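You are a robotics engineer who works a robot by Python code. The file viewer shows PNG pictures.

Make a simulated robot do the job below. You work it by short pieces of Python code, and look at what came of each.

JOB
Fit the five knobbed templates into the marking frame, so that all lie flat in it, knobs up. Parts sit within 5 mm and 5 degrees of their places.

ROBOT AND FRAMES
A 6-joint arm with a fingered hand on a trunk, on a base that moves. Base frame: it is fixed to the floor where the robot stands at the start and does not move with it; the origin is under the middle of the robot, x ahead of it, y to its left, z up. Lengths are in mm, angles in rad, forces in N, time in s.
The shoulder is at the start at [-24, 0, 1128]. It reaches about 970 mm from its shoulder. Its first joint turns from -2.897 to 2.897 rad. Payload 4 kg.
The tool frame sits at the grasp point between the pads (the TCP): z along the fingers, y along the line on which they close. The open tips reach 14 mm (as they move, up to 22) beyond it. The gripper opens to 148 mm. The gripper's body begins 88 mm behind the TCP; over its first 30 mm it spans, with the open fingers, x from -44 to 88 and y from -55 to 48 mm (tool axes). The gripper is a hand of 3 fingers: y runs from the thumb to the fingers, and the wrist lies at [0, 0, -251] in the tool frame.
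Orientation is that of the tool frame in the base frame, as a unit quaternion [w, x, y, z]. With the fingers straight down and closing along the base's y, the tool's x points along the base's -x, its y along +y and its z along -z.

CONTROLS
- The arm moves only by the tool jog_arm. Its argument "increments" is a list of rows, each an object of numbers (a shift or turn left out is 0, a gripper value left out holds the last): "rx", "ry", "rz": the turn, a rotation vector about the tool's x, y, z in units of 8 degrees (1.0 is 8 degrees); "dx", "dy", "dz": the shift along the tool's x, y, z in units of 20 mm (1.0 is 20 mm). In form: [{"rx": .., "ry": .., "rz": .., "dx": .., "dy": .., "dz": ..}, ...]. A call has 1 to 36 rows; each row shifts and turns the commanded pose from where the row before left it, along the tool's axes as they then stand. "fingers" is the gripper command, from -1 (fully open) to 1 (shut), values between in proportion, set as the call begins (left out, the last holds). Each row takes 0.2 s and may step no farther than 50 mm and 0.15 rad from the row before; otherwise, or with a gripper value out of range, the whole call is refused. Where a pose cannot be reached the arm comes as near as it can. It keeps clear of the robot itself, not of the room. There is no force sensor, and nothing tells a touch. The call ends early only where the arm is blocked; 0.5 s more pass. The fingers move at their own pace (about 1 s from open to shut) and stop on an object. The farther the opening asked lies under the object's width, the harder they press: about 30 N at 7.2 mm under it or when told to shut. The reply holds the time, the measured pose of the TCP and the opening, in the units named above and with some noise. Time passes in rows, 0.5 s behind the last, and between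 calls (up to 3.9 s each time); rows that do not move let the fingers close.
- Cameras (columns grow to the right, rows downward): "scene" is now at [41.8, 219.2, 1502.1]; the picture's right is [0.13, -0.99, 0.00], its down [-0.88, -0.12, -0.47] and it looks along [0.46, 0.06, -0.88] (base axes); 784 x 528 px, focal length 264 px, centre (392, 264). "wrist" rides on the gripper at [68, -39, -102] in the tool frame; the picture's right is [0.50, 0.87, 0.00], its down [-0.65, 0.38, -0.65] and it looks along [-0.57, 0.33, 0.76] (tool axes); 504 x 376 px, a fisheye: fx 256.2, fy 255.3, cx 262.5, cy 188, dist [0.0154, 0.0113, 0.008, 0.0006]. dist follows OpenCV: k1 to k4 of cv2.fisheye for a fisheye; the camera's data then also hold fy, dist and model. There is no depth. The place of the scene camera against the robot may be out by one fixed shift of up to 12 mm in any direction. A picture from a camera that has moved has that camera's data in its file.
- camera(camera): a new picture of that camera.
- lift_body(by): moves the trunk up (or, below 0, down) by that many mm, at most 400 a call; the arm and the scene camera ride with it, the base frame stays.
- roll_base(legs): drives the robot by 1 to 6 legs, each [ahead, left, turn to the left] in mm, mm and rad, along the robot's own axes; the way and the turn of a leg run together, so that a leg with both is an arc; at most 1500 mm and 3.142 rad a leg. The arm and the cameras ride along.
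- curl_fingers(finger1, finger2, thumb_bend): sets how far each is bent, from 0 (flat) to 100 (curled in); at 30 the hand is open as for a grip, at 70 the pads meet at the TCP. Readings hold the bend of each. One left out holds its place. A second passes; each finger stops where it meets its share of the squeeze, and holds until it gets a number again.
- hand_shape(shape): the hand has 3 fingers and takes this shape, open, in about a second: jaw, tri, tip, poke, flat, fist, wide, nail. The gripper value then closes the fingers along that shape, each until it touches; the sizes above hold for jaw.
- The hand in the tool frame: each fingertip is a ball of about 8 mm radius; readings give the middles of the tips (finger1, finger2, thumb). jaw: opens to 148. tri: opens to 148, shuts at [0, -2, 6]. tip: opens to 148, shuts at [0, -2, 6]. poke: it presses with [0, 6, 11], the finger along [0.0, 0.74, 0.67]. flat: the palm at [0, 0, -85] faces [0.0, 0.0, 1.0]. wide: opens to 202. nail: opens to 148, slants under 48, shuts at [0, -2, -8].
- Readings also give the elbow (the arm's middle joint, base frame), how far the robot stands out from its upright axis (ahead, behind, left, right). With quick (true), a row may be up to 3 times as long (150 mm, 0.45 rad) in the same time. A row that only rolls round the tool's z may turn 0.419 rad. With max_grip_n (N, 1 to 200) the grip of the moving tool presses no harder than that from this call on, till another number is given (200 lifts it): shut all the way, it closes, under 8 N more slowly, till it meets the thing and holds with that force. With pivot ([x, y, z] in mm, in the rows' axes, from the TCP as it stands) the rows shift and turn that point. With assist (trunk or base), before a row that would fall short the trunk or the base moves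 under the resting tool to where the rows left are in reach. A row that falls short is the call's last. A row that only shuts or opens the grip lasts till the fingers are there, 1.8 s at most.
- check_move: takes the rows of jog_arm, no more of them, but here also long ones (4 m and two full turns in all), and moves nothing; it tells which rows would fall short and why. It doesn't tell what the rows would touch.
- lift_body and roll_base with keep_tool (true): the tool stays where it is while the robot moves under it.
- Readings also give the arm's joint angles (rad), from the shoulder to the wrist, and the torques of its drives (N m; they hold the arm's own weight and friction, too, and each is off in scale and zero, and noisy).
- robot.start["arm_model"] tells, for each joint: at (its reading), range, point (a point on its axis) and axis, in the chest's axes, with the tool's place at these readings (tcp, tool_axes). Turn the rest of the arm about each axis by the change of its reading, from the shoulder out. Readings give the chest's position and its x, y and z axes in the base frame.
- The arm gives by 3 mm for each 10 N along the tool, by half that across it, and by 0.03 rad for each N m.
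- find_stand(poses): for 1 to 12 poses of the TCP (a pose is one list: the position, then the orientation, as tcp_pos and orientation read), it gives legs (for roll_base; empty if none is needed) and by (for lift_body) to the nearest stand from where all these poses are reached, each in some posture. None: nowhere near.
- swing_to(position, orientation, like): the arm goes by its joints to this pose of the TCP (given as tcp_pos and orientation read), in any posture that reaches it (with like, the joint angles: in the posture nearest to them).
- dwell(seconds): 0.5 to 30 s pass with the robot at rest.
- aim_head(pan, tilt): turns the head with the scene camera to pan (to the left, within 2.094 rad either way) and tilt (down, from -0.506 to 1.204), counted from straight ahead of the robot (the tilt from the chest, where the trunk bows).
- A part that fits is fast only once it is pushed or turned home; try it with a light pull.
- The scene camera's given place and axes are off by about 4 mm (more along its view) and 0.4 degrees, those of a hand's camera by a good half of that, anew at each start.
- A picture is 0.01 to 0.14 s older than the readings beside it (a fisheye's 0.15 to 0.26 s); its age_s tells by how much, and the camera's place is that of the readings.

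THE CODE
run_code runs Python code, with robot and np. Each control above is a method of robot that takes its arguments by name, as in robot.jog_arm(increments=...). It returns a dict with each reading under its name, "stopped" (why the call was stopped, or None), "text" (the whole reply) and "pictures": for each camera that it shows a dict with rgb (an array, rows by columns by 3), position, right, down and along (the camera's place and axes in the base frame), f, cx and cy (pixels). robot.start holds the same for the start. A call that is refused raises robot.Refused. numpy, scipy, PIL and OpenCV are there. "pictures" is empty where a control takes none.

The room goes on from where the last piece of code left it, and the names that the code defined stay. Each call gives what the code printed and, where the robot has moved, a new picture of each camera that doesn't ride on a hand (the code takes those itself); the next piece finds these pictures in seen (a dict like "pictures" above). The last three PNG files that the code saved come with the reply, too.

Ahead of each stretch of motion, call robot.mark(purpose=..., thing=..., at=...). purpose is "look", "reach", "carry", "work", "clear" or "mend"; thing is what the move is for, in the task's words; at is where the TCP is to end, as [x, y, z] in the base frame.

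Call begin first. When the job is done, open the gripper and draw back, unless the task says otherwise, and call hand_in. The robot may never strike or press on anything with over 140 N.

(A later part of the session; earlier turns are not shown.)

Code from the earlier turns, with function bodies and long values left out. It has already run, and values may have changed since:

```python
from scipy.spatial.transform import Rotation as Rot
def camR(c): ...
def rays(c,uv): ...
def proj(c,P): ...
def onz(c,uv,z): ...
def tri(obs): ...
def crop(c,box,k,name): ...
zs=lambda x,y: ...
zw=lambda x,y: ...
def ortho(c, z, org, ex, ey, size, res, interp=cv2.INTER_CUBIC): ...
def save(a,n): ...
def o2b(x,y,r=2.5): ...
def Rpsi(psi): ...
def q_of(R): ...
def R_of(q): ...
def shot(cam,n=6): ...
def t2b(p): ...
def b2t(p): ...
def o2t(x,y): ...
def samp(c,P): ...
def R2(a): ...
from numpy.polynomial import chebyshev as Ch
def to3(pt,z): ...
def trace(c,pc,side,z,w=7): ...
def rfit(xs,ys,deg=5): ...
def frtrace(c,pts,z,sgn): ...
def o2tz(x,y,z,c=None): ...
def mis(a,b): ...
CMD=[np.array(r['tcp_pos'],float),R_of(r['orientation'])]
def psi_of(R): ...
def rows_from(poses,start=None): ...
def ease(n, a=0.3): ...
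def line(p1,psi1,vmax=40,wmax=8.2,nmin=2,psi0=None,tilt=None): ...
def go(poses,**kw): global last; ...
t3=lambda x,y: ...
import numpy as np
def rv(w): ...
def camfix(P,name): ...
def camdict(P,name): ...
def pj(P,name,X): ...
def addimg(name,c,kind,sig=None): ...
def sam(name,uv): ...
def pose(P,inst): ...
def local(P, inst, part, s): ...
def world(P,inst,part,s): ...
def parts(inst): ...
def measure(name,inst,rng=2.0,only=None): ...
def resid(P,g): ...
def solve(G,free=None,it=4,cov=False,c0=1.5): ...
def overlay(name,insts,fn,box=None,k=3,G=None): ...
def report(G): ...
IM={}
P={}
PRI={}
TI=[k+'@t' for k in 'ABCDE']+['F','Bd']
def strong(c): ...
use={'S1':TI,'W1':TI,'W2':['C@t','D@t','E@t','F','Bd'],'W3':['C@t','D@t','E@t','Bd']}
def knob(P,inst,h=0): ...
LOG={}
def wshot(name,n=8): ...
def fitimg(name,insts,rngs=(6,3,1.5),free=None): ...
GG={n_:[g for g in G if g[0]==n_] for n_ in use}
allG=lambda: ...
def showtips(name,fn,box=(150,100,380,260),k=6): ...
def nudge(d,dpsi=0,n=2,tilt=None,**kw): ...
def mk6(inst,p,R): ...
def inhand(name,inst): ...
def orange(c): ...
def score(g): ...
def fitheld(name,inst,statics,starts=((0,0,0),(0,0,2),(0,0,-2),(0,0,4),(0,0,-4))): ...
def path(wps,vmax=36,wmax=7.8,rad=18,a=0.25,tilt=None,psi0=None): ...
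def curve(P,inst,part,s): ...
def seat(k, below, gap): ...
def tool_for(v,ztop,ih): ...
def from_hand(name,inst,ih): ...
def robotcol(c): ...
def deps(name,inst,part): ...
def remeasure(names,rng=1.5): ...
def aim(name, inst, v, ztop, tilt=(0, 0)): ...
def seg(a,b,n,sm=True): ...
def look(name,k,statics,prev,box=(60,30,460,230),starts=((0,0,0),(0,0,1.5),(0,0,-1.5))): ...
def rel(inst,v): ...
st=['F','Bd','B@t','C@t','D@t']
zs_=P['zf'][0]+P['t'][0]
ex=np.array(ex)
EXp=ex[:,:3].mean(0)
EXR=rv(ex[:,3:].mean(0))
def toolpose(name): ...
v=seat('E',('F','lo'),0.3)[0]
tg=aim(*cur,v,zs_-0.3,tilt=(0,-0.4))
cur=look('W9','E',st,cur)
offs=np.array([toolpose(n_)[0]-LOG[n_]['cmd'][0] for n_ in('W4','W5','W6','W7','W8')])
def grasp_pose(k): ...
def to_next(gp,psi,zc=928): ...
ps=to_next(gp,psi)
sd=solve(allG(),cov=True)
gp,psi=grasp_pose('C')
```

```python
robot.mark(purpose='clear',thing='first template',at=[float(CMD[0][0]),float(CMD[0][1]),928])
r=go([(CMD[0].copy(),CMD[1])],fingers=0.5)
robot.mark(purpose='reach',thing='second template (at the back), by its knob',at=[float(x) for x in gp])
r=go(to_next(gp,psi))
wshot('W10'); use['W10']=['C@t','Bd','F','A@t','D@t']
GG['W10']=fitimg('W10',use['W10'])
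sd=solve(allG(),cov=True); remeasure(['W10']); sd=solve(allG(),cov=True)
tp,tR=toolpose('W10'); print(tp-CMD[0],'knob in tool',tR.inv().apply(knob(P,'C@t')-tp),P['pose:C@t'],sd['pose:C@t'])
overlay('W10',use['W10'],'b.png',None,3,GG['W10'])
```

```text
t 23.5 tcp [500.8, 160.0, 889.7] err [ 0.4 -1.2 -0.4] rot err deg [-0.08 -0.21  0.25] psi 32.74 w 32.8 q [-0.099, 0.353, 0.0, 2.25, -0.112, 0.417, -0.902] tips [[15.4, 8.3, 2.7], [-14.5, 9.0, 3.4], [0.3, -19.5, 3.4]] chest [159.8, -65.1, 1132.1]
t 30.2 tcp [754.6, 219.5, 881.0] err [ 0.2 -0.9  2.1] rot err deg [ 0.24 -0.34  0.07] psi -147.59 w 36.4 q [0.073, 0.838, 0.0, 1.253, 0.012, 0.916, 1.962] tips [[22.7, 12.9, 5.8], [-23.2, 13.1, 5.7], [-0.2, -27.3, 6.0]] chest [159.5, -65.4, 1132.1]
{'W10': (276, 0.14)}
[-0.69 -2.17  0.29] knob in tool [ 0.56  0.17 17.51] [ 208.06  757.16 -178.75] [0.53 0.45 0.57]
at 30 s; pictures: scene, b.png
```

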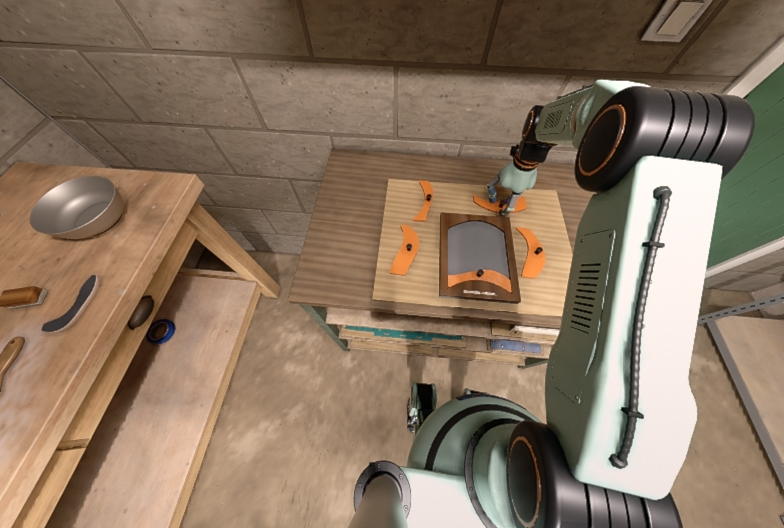

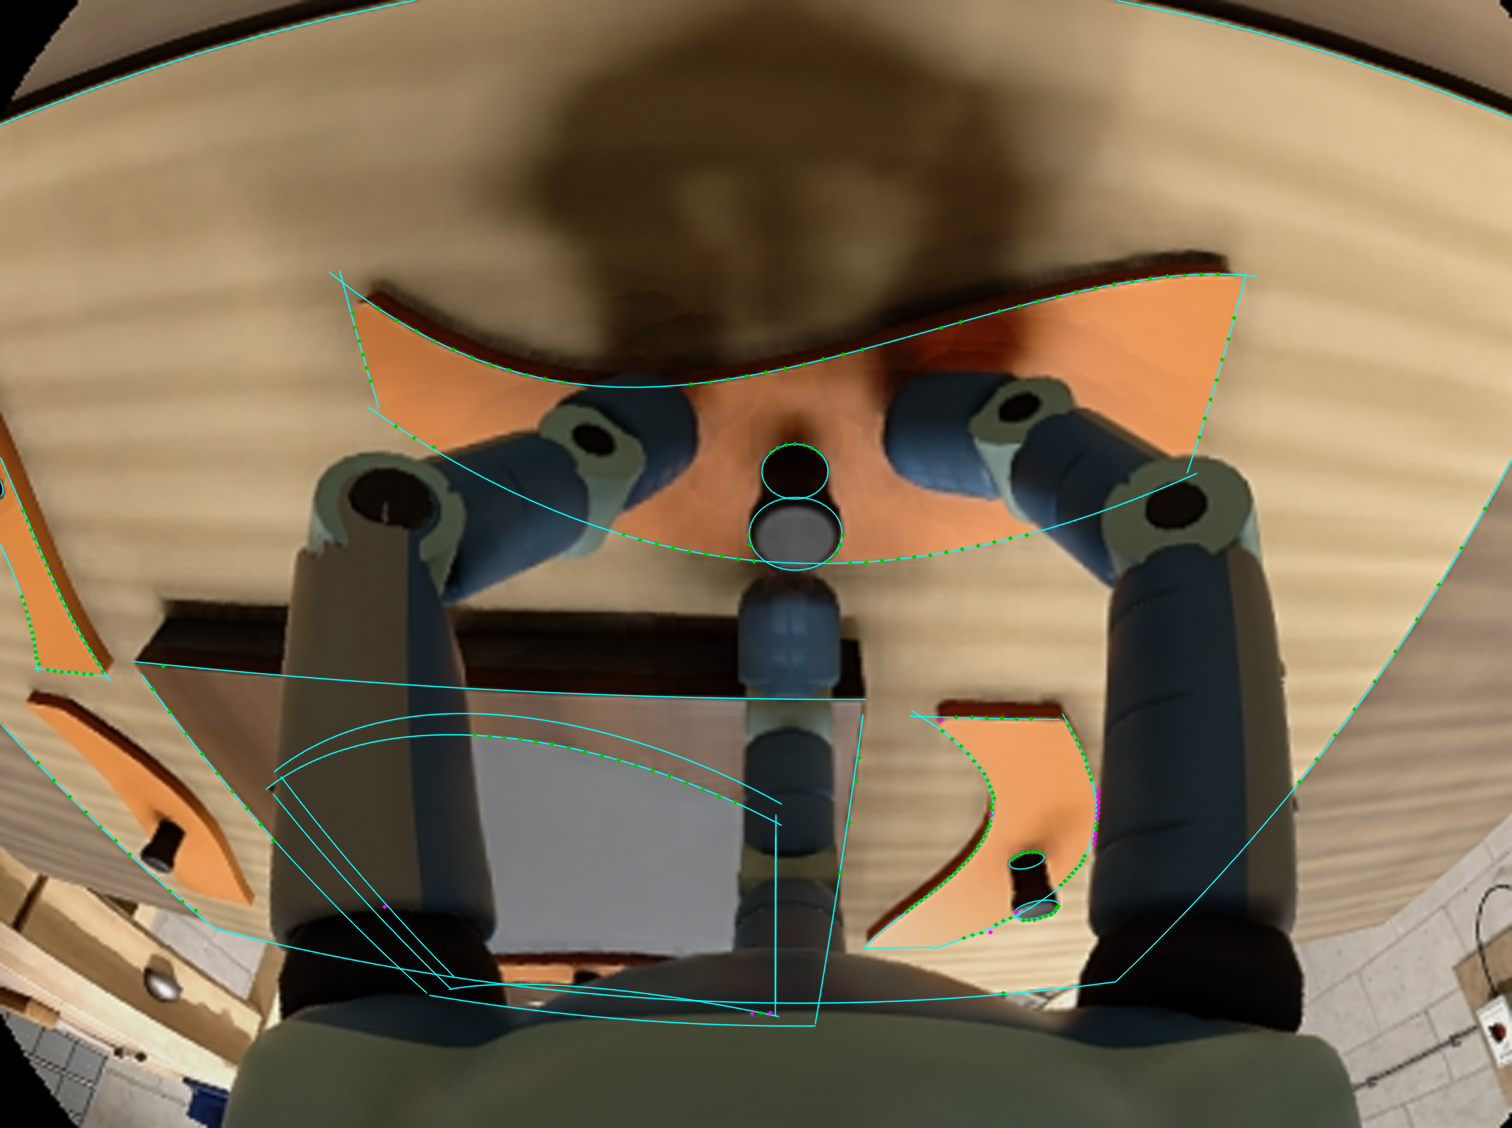

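```python
def grab(name,k,statics):
    r=go([(CMD[0].copy(),CMD[1])],fingers=1,max_grip_n=15)
    wshot(name); inst=k+'@h'+name[1:]; mk6(inst,*pose(P,k+'@t'))
    GG[name]=fitheld(name,inst,statics); use[name]=statics+[inst]
    print('was',P['pose:'+k+'@t'],'in hand',inhand(name,inst)[0])
    overlay(name,use[name],'b.png',(60,30,460,300),4,GG[name]); return name,inst
cur=grab('W11','C',['Bd','F','A@t','D@t'])
```

```text
t 30.9 tcp [754.2, 219.8, 881.0] err [-0.2 -0.6  2.1] rot err deg [ 0.35 -0.22  0.07] psi -147.59 w 22.1 q [0.073, 0.838, 0.0, 1.255, 0.014, 0.916, 1.962] tips [[17.0, 10.6, 5.3], [-20.4, 11.3, 7.2], [-0.3, -18.4, 5.5]] chest [159.5, -65.3, 1132.1]
{'W11': (183, 0.11)}
{'W11': (265, 0.09)}
C@h11 [ 208.15  757.21  861.78    0.      0.   -178.75] +- [0.24 0.19 0.2  0.18 0.15 0.11] score 69 img [-0.31 -1.3   0.84  0.13 -0.09  0.19]
was [ 208.06  757.16 -178.75] in hand [ 0.77 -0.17 17.24]
at 31 s; pictures: scene, b.png
```

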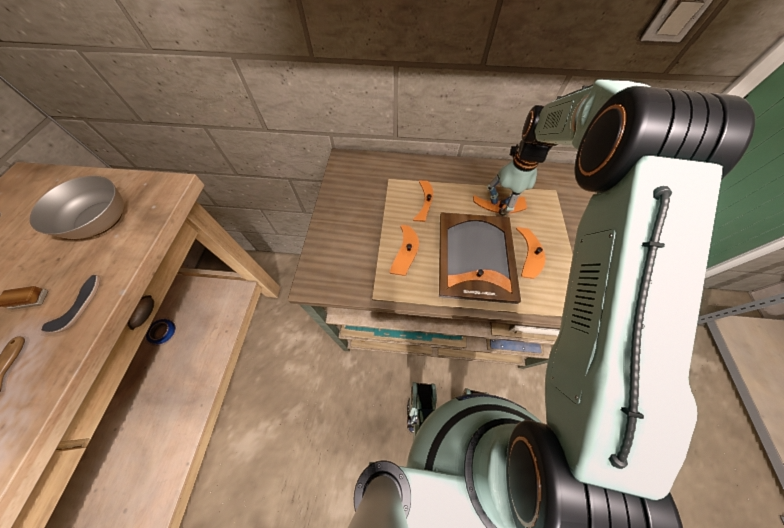

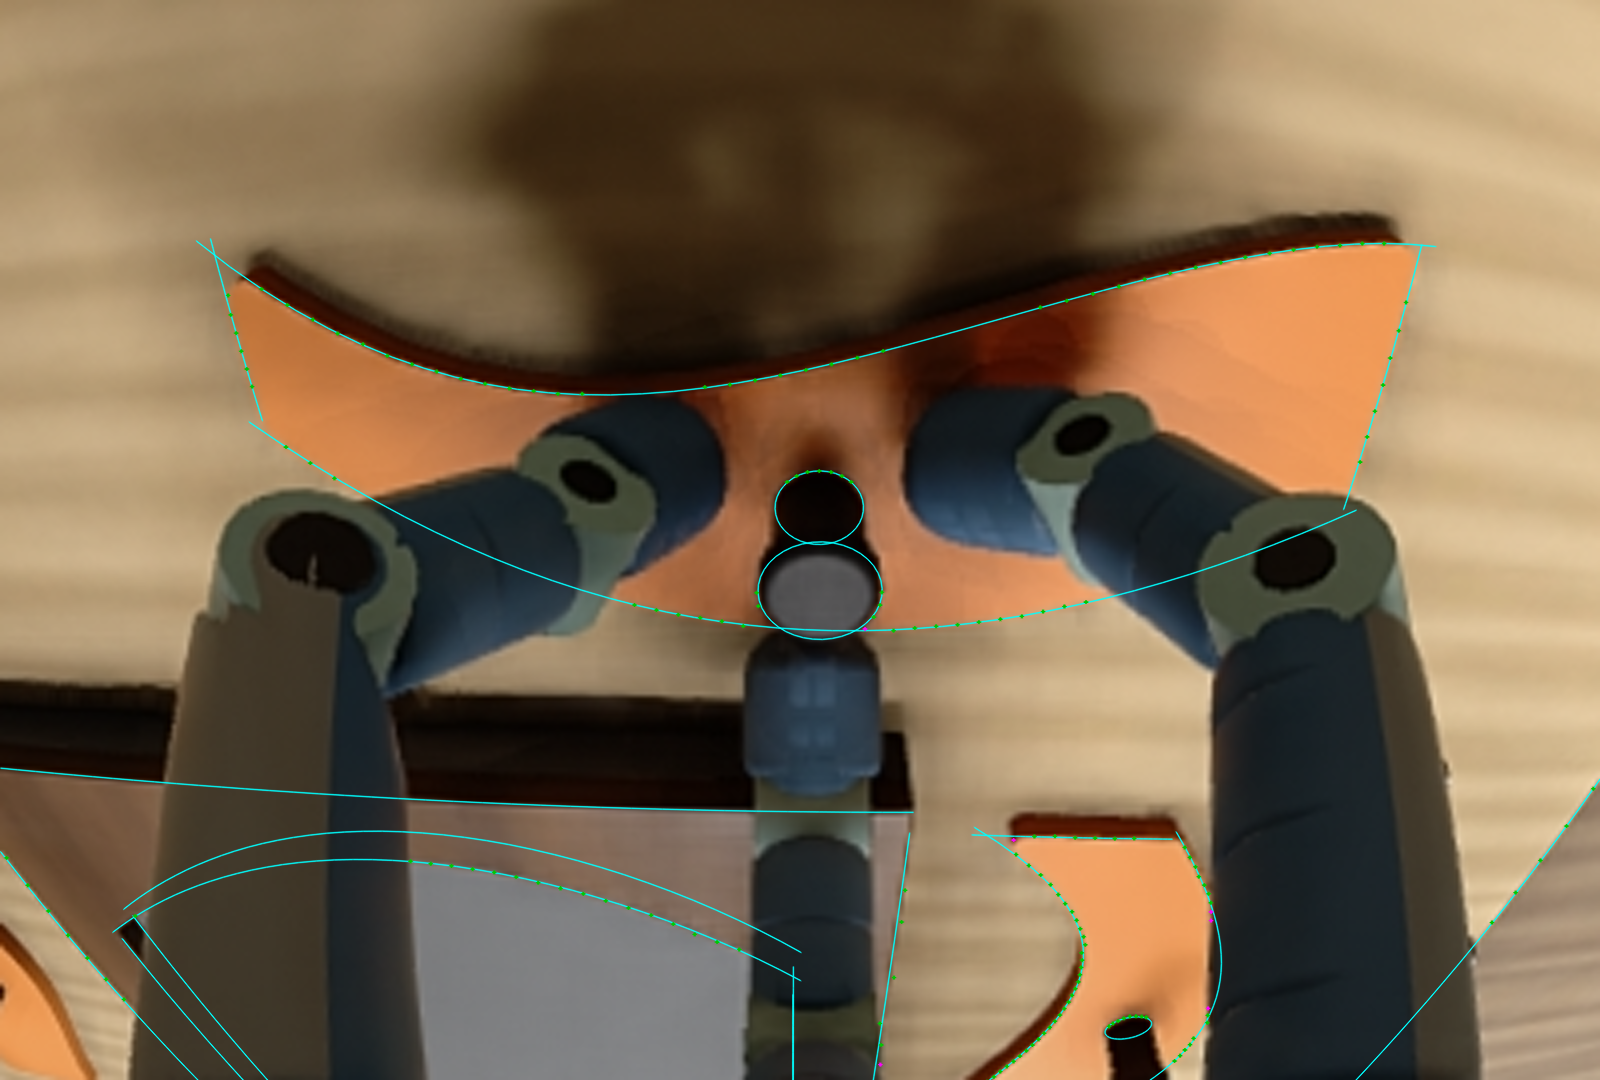

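```python
del GG['W11']
r=go([(CMD[0].copy(),CMD[1])]*2)
def held(name,k,statics):
    wshot(name); inst=k+'@h'+name[1:]; mk6(inst,*pose(P,k+'@t'))
    GG[name]=fitheld(name,inst,statics); use[name]=statics+[inst]
    print('was',P['pose:'+k+'@t'],'in hand',inhand(name,inst)[0])
    overlay(name,use[name],'b.png',(60,30,460,300),4,GG[name]); return name,inst
cur=held('W11','C',['Bd','F','A@t','D@t'])
```

```text
t 31.8 tcp [754.0, 219.9, 878.5] err [-0.4 -0.5 -0.4] rot err deg [ 0.12 -0.11  0.19] psi -147.48 w 19.5 q [0.073, 0.838, 0.0, 1.253, 0.014, 0.916, 1.96] tips [[8.9, 5.1, 3.5], [-17.0, 10.0, 6.7], [0.6, -16.5, 5.3]] chest [159.6, -65.3, 1132.1]
{'W11': (171, 0.1)}
{'W11': (248, 0.09)}
C@h11 [ 206.62  757.17  861.74   -0.22    0.01 -178.64] +- [0.24 0.2  0.2  0.21 0.16 0.11] score 63 img [ 0.34  0.52  0.15  0.14 -0.1   0.22]
was [ 208.06  757.16 -178.75] in hand [-0.51 -1.14 17.11]
at 32 s; pictures: scene, b.png
```

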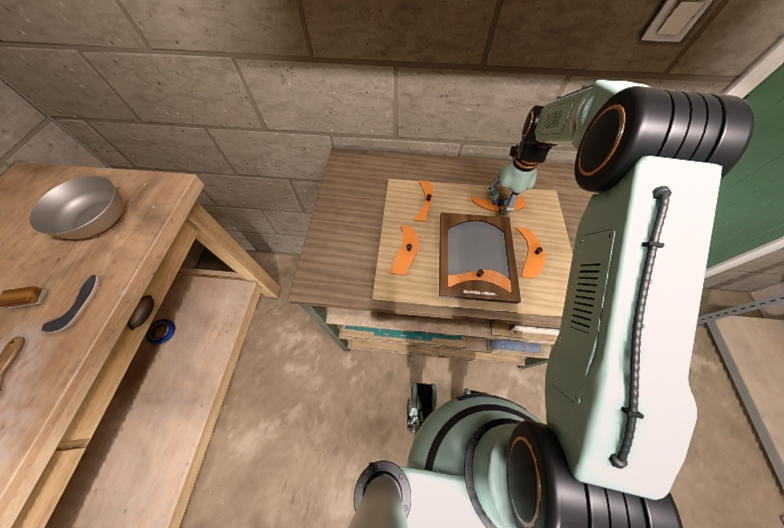

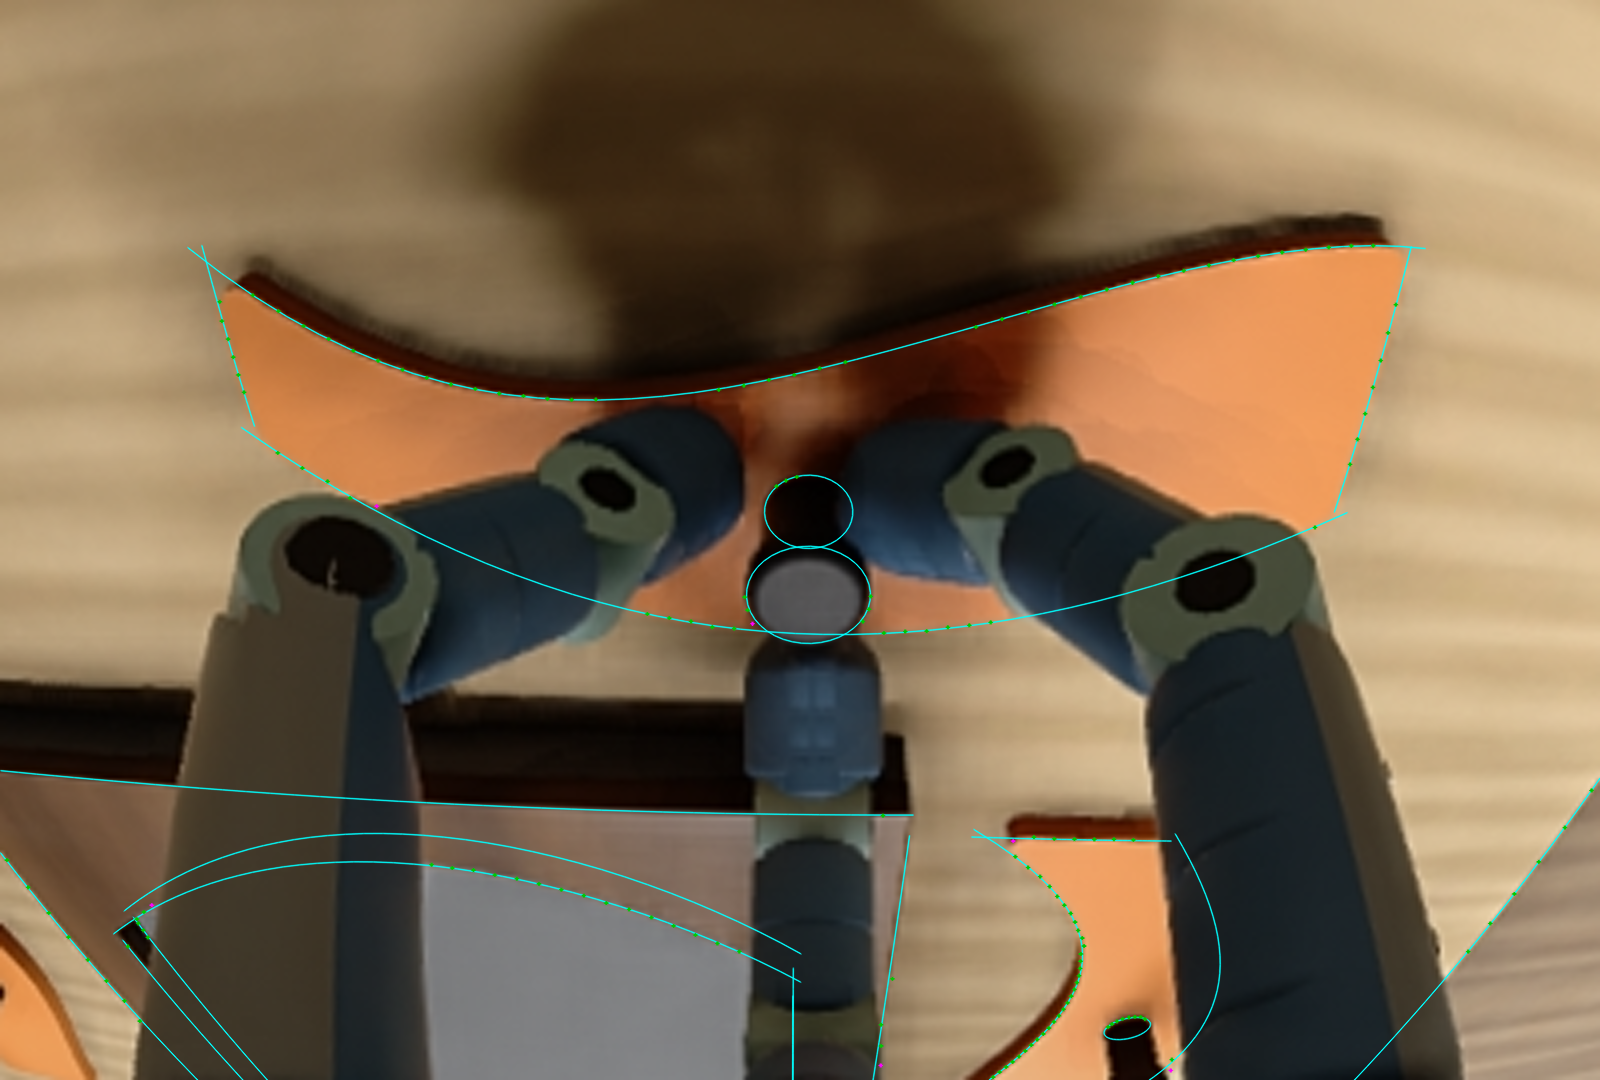

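```python
r=robot.dwell(seconds=1.0); last=r; print(r['text'])
cur=held('W11','C',['Bd','F','A@t','D@t'])
```

```text
clock: 32.8
tcp_pos: [754.2, 219.8, 878.4]
orientation: [-0.002, 1.0, 0.022, 0.001]
gripper_width: 20.5
shape: jaw
bend: [70.0, 64.0, 64.0]
fingertips: [[8.1, 5.4, 3.7], [-17.0, 10.0, 6.7], [-0.4, -16.2, 4.6]]
joint angles: [0.073, 0.84, 0.0, 1.253, 0.014, 0.918, 1.96]
joint torques: [-0.46, -22.33, 0.7, -9.53, -0.04, -0.08, 0.11]
elbow: [485.2, 94.6, 1309.5]
trunk travel left (down, up): [-277.0, 39.0]
robot x, y, heading: [208.1, -37.2, 0.521]
stands out: [712.0, 276.0, 339.0, 260.0]
chest position: [159.6, -65.3, 1132.1]
chest axes: [[0.8632, 0.4881, -0.1294], [-0.4922, 0.8705, 0.0], [0.1127, 0.0637, 0.9916]]
head pan, tilt: [0.131, 1.086]
{'W11': (176, 0.11)}
{'W11': (217, 0.1)}
C@h11 [ 204.64  761.65  864.96   -0.38    1.81 -178.11] +- [0.41 0.26 0.44 0.49 0.48 0.21] score 32 img [ 0.1   0.32  0.73  0.09 -0.15  0.18]
was [ 208.06  757.16 -178.75] in hand [ 2.67 -4.86 13.31]
at 33 s; pictures: scene, b.png
```

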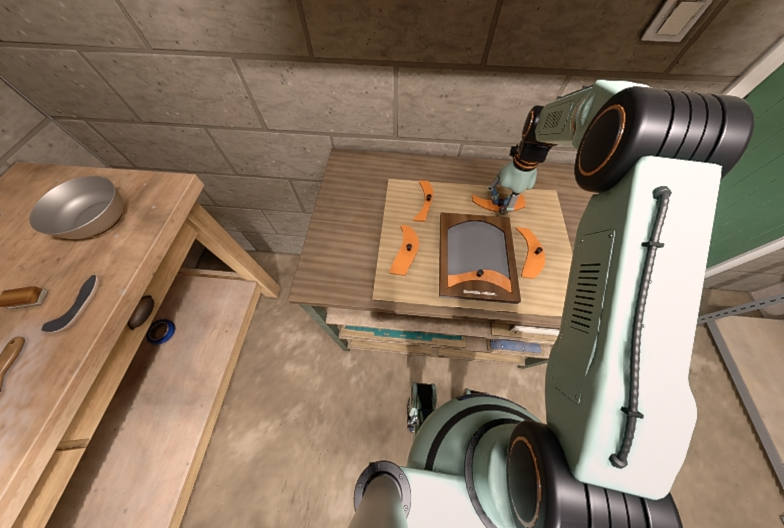

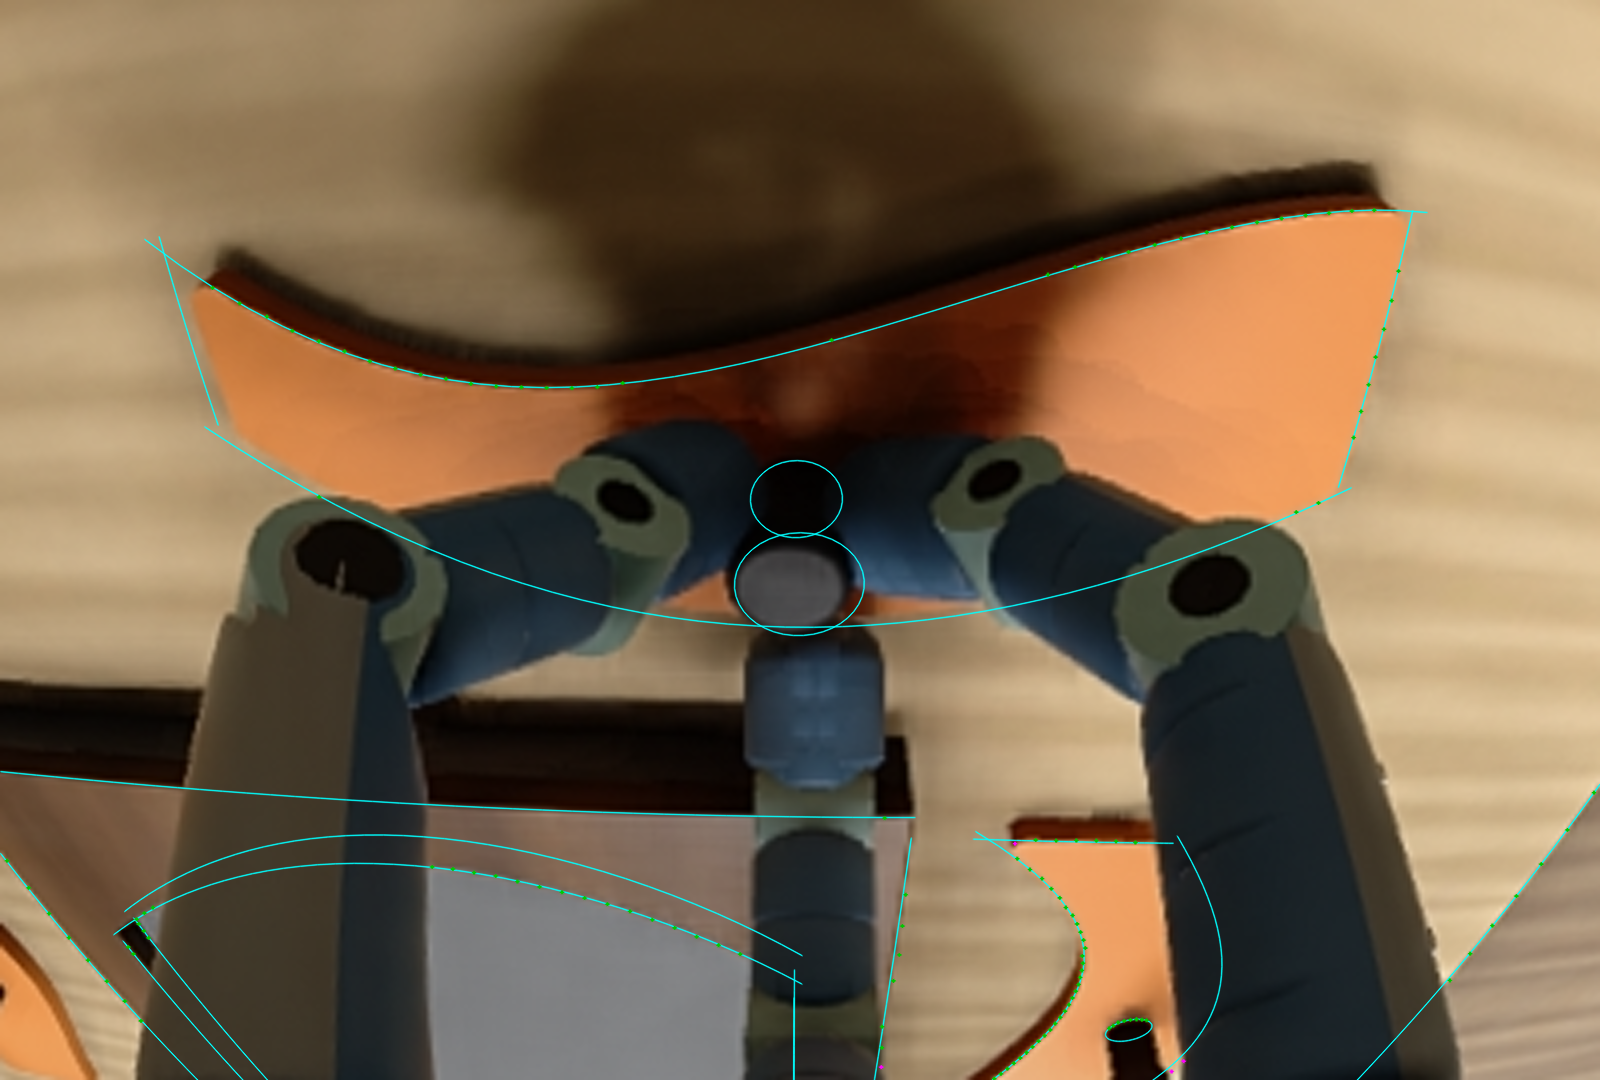

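```python
del GG['W11']
robot.mark(purpose='mend',thing='second template: grip the knob 2 mm higher',at=[float(x) for x in CMD[0]+[0,0,2]])
p0=CMD[0].copy()
r=go([(p0,CMD[1]),(p0+[0,0,1],CMD[1]),(p0+[0,0,2.0],CMD[1]),(p0+[0,0,2.0],CMD[1])],fingers=0.6)
cur=held('W12','C',['Bd','F','A@t','D@t'])
crop(IM['W10'],(315,270,375,320),14,'a.png')
```

```text
t 34.4 tcp [752.4, 219.1, 880.9] err [-2.  -1.3  0. ] rot err deg [ 0.23 -0.22  0.19] psi -147.48 w 30.1 q [0.073, 0.836, 0.0, 1.253, 0.014, 0.92, 1.962] tips [[18.8, 10.5, 5.5], [-19.9, 11.1, 6.2], [0.1, -22.4, 5.4]] chest [159.7, -65.3, 1132.1]
{'W12': (183, 0.11)}
{'W12': (272, 0.1)}
C@h12 [ 204.5   760.21  861.76    0.06    0.06 -176.64] +- [0.23 0.19 0.19 0.19 0.14 0.1 ] score 73 img [-0.96 -0.44  1.87  0.2  -0.06  0.23]
was [ 208.06  757.16 -178.75] in hand [ 1.1  -4.52 17.92]
at 34 s; pictures: scene, b.png, a.png
```

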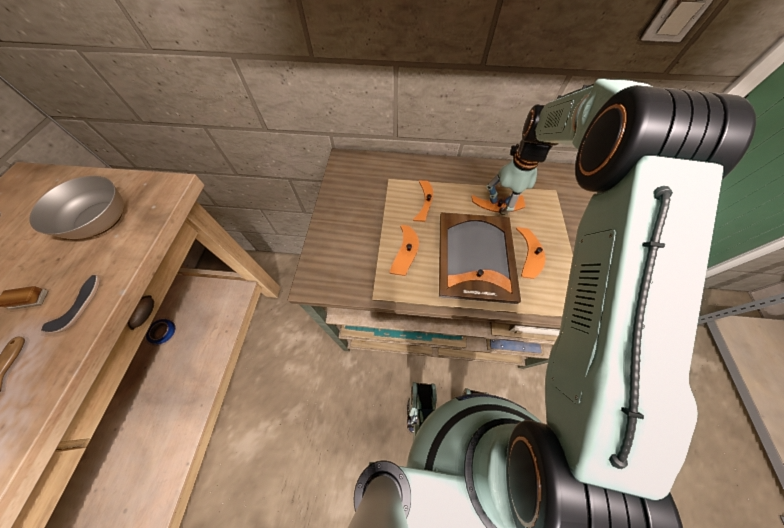

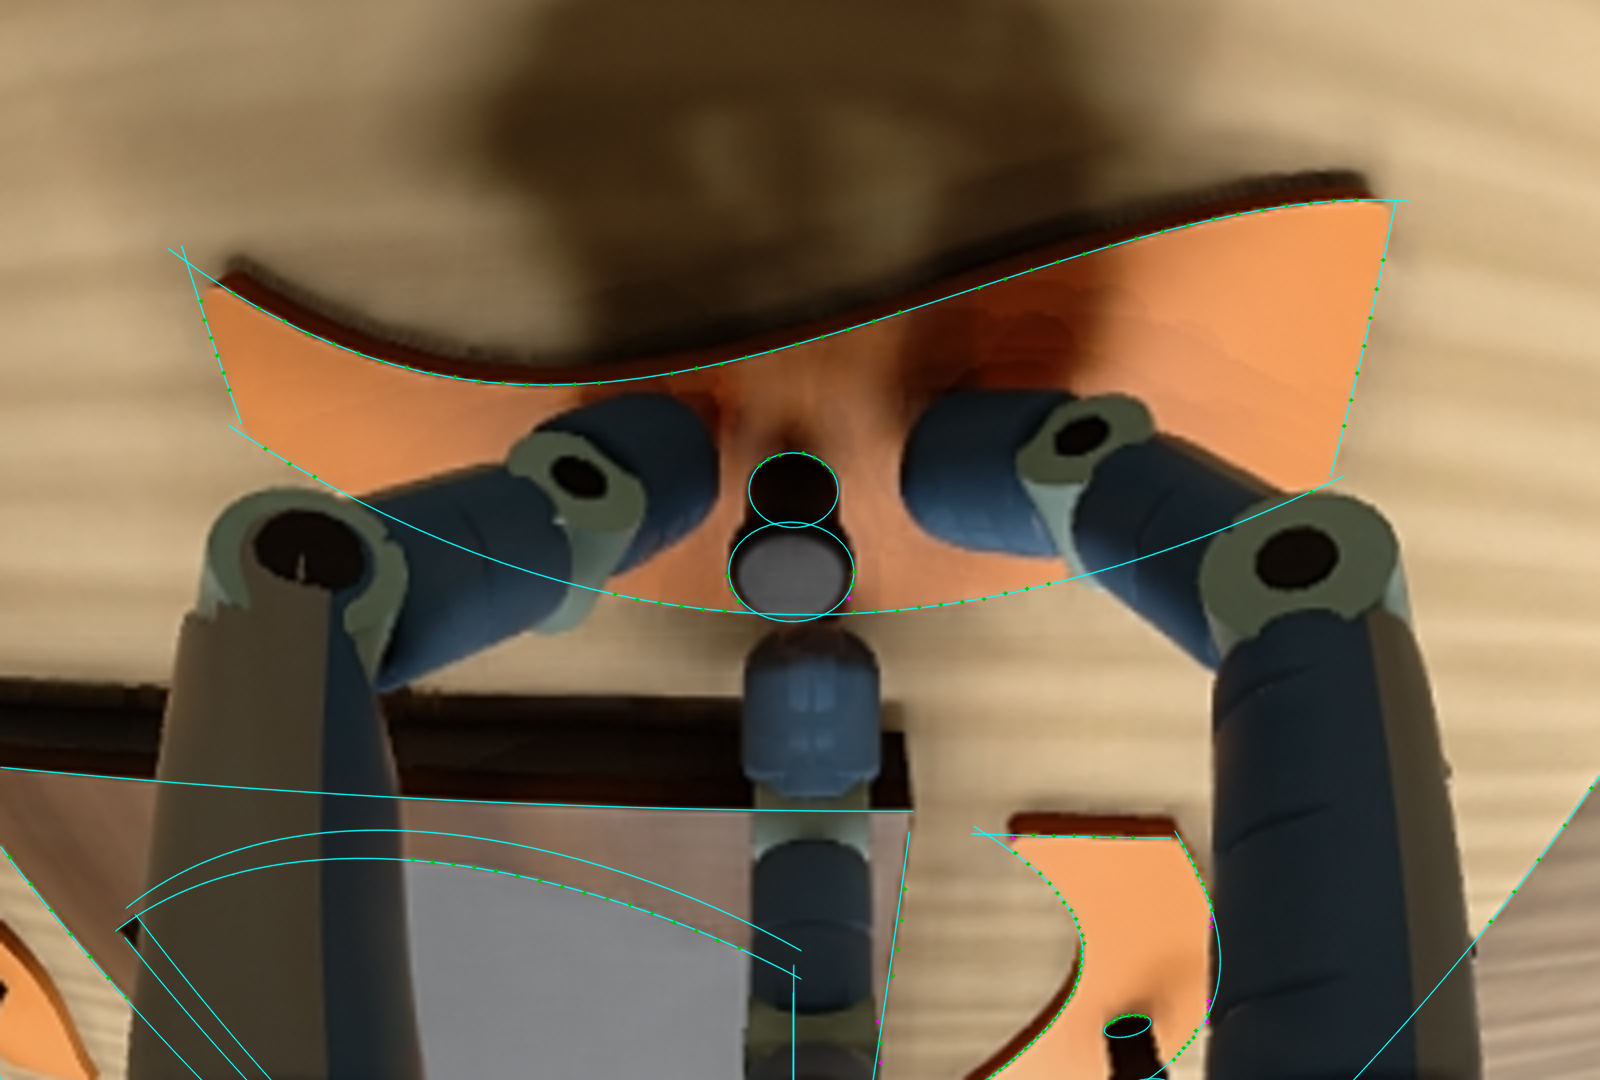

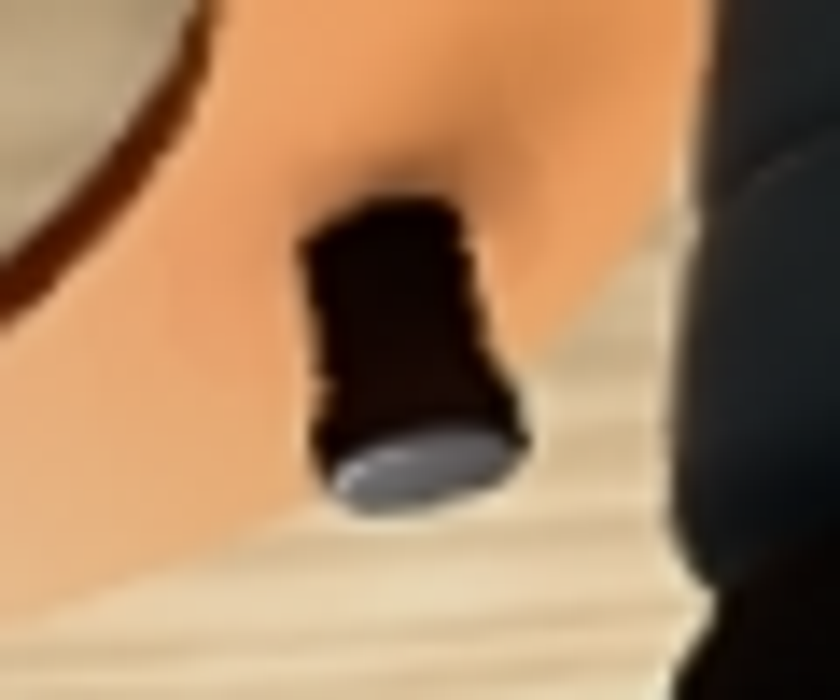

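```python
tp,tR=toolpose('W12'); kb=knob(P,'C@h12'); d=kb+[0,0,19.4]-tp; print(d)
r=nudge(d,dpsi=1.5,n=2)
r=go([(CMD[0].copy(),CMD[1])]*3,fingers=1,max_grip_n=15)
def held(name,k,statics,init=None):
    wshot(name); inst=k+'@h'+name[1:]; mk6(inst,*pose(P,init or k+'@t'))
    GG[name]=fitheld(name,inst,statics); use[name]=statics+[inst]
    print('was',P['pose:'+(init or k+'@t')],'in hand',inhand(name,inst)[0])
    overlay(name,use[name],'b.png',(60,30,460,300),4,GG[name]); return name,inst
cur=held('W13','C',['Bd','F','A@t','D@t'],'C@h12')
```

```text
[1.08 4.55 1.5 ]
t 35.3 tcp [755.1, 225.0, 882.7] err [-0.3  0.   0.3] rot err deg [ 0.12 -0.23 -0.05] psi -146.22 w 30.5 q [0.066, 0.84, 0.0, 1.237, 0.012, 0.93, 1.946] tips [[20.8, 12.0, 4.6], [-19.9, 11.1, 6.2], [0.1, -22.4, 5.4]] chest [159.6, -65.3, 1132.1]
t 36.8 tcp [755.5, 224.8, 882.4] err [ 0.1 -0.2  0. ] rot err deg [ 0.12 -0.11 -0.05] psi -146.22 w 10.6 q [0.068, 0.841, 0.0, 1.236, 0.012, 0.932, 1.944] tips [[12.2, 7.9, 4.9], [-10.7, 6.1, 4.6], [-0.1, -10.0, 4.2]] chest [159.7, -65.3, 1132.1]
{'W13': (198, 0.09)}
{'W13': (264, 0.09)}
C@h13 [ 206.08  760.52  864.02   -0.64    0.36 -175.87] +- [0.24 0.18 0.2  0.24 0.16 0.11] score 56 img [-0.06 -0.54  0.53  0.12 -0.11  0.12]
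was [ 204.5   760.21  861.76    0.06    0.06 -176.64] in hand [ 1.    1.18 17.98]
at 37 s; pictures: scene, b.png
```

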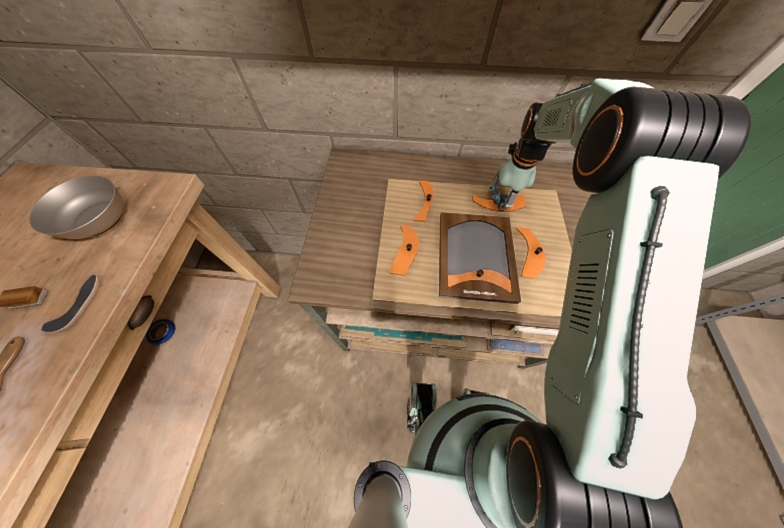

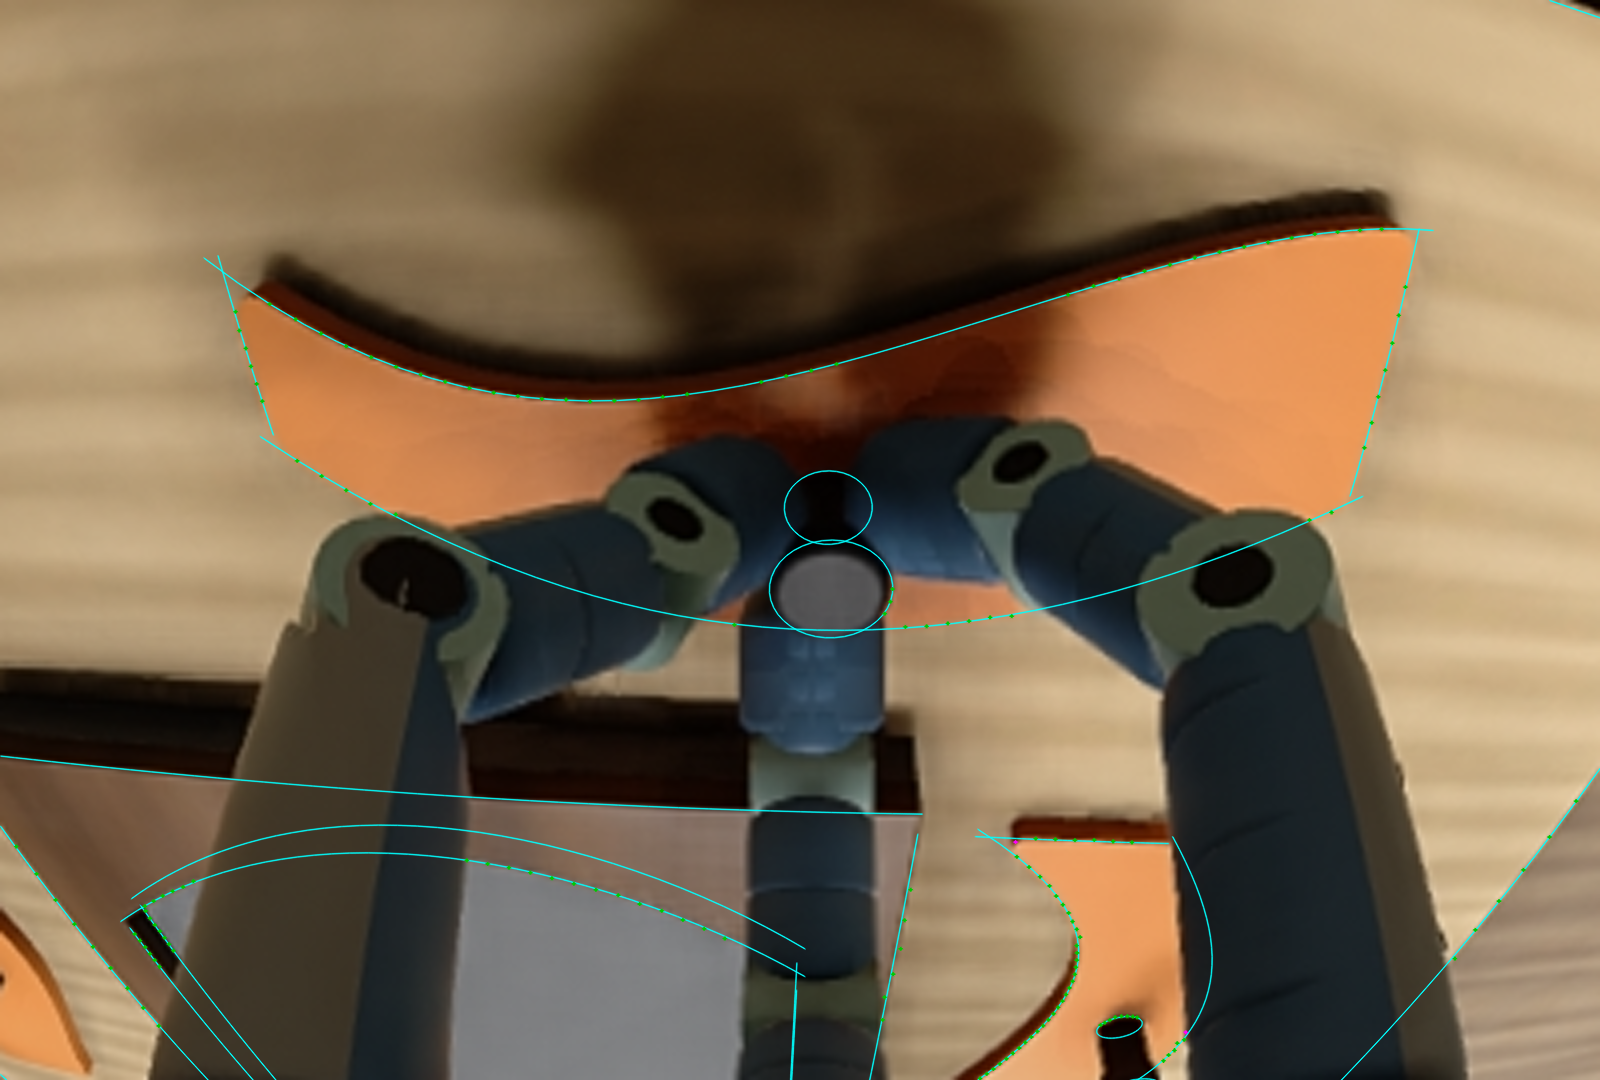

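```python
P['pose:E@f']=seat('E',('F','lo'),0.3)[0]
addimg('S2',shot('scene',3),'scene')
g=fitimg('S2',['Bd','F','A@t','B@t','D@t'],(2,1.5))
g2=fitimg('S2',['E@f'],(2,1.5),free=lambda k:k=='pose:E@f'); print(P['pose:E@f'],seat('E',('F','lo'),0)[0])
P['pose:E@f']=seat('E',('F','lo'),0.3)[0]
def carry(cur,k,below,gap=2.0,hover=8,zc=936,wrap=0):
    v,e=seat(k,below,gap); ih=inhand(*cur); pt,Rt=tool_for(v,P['zf'][1]+P['t'][0]+hover,ih)
    ps0=psi_of(CMD[1]); psi=psi_of(Rt); tl=np.degrees((Rt*Rpsi(psi).inv()).as_rotvec())[:2]
    print('seat',v,e,'tool',pt,psi,'tilt',tl)
    return path([np.r_[CMD[0][:2],zc,ps0],np.r_[pt[:2],zc,psi],np.r_[pt,psi]],rad=12,a=0.2,tilt=tl*0.5),pt
ps,pt=carry(cur,'C',('E@f','hi')); print(len(ps)); print(robot.check_move(increments=rows_from(ps))['text'])
for p_,R_ in ps[:6]+ps[-6:]: print(p_,round(psi_of(R_),1))
```

```text
{'S2': (622, 0.1)}
{'S2': (104, 0.08)}
[125.11 510.64  -0.04] [125.26 511.01   0.11]
seat [125.15 549.57   0.02] 0.1367460782628756 tool [535.28 179.29 906.72] 29.48154434704164 tilt [-0.11  1.02]
30
every row is in reach
fingertips at the last pose, as now bent (base frame): [[522.0, 186.0, 902.0], [544.0, 184.0, 902.0], [534.0, 168.0, 902.0]]
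[755.44 224.97 885.29] -146.2
[755.44 224.97 893.79] -146.2
[755.44 224.97 907.31] -146.2
[755.31 224.94 924.93] -146.1
[746.97 223.21 934.03] -139.4
[737.4  221.23 935.81] -131.8
[554.07 183.19 936.  ] 14.5
[545.15 181.34 935.84] 21.6
[537.49 179.75 931.17] 27.7
[535.28 179.29 918.12] 29.5
[535.28 179.29 909.62] 29.5
[535.28 179.29 906.72] 29.5
at 37 s; pictures: scene
```

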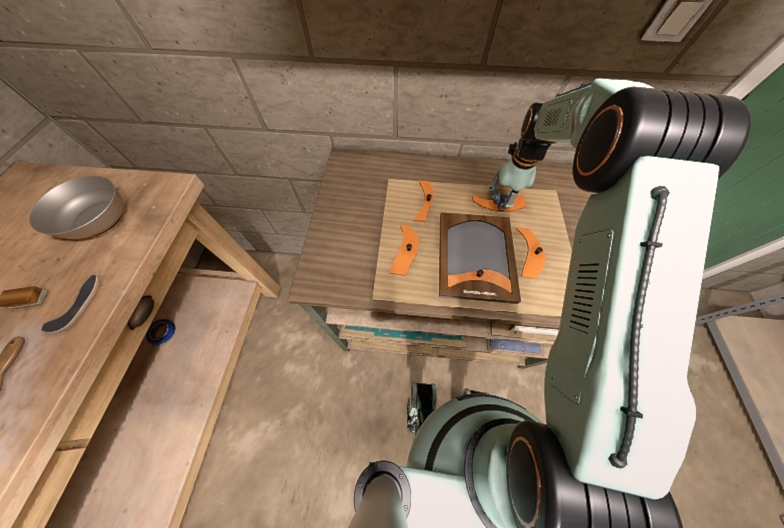

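```python
robot.mark(purpose='carry',thing='second template into the marking frame, behind the first',at=[float(pt[0]),float(pt[1]),891.5])
r=go(ps)
st=['F','Bd','B@t','D@t']
cur=look('W14','C',st,cur,box=(30,0,490,260))
g=fitimg('W14',['E@f'],(3,1.5),free=lambda k:k=='pose:E@f'); GG['W14']+=g; use['W14']+=['E@f']
print('E in frame',P['pose:E@f']-seat('E',('F','lo'),0)[0])
rel(cur[1],seat('C',('E@f','hi'),0)[0])
overlay('W14',use['W14'],'b.png',(30,0,490,260),4,GG['W14'])
```

```text
t 43.1 tcp [534.1, 179.5, 905.2] err [-1.2  0.2 -1.5] rot err deg [-0.06  0.06 -0.28] psi 29.20 w 11.0 q [-0.065, 0.374, 0.0, 2.119, -0.009, 0.527, -0.974] tips [[11.6, 7.0, 4.2], [-10.7, 6.1, 4.6], [0.1, -9.4, 4.9]] chest [159.7, -65.2, 1132.1]
{'W14': (347, 0.09)}
{'W14': (347, 0.1)}
{'W14': (419, 0.09)}
C@h14 [124.88 547.72 890.65   0.17   0.32   0.45] +- [0.2  0.11 0.15 0.25 0.23 0.09] score 63 img [-0.19  1.07  0.01  0.08 -0.03  0.25]
in hand [ 1.2   1.29 17.16] [-0.13  0.42 -0.76]
{'W14': (103, 0.33)}
E in frame [-0.03 -0.61 -0.14]
vs seat: dx -0.28 dy 1.06 dyaw 0.55 | top above seated 16.78 | tilt [0.17 0.32]
at 43 s; pictures: scene, b.png
```

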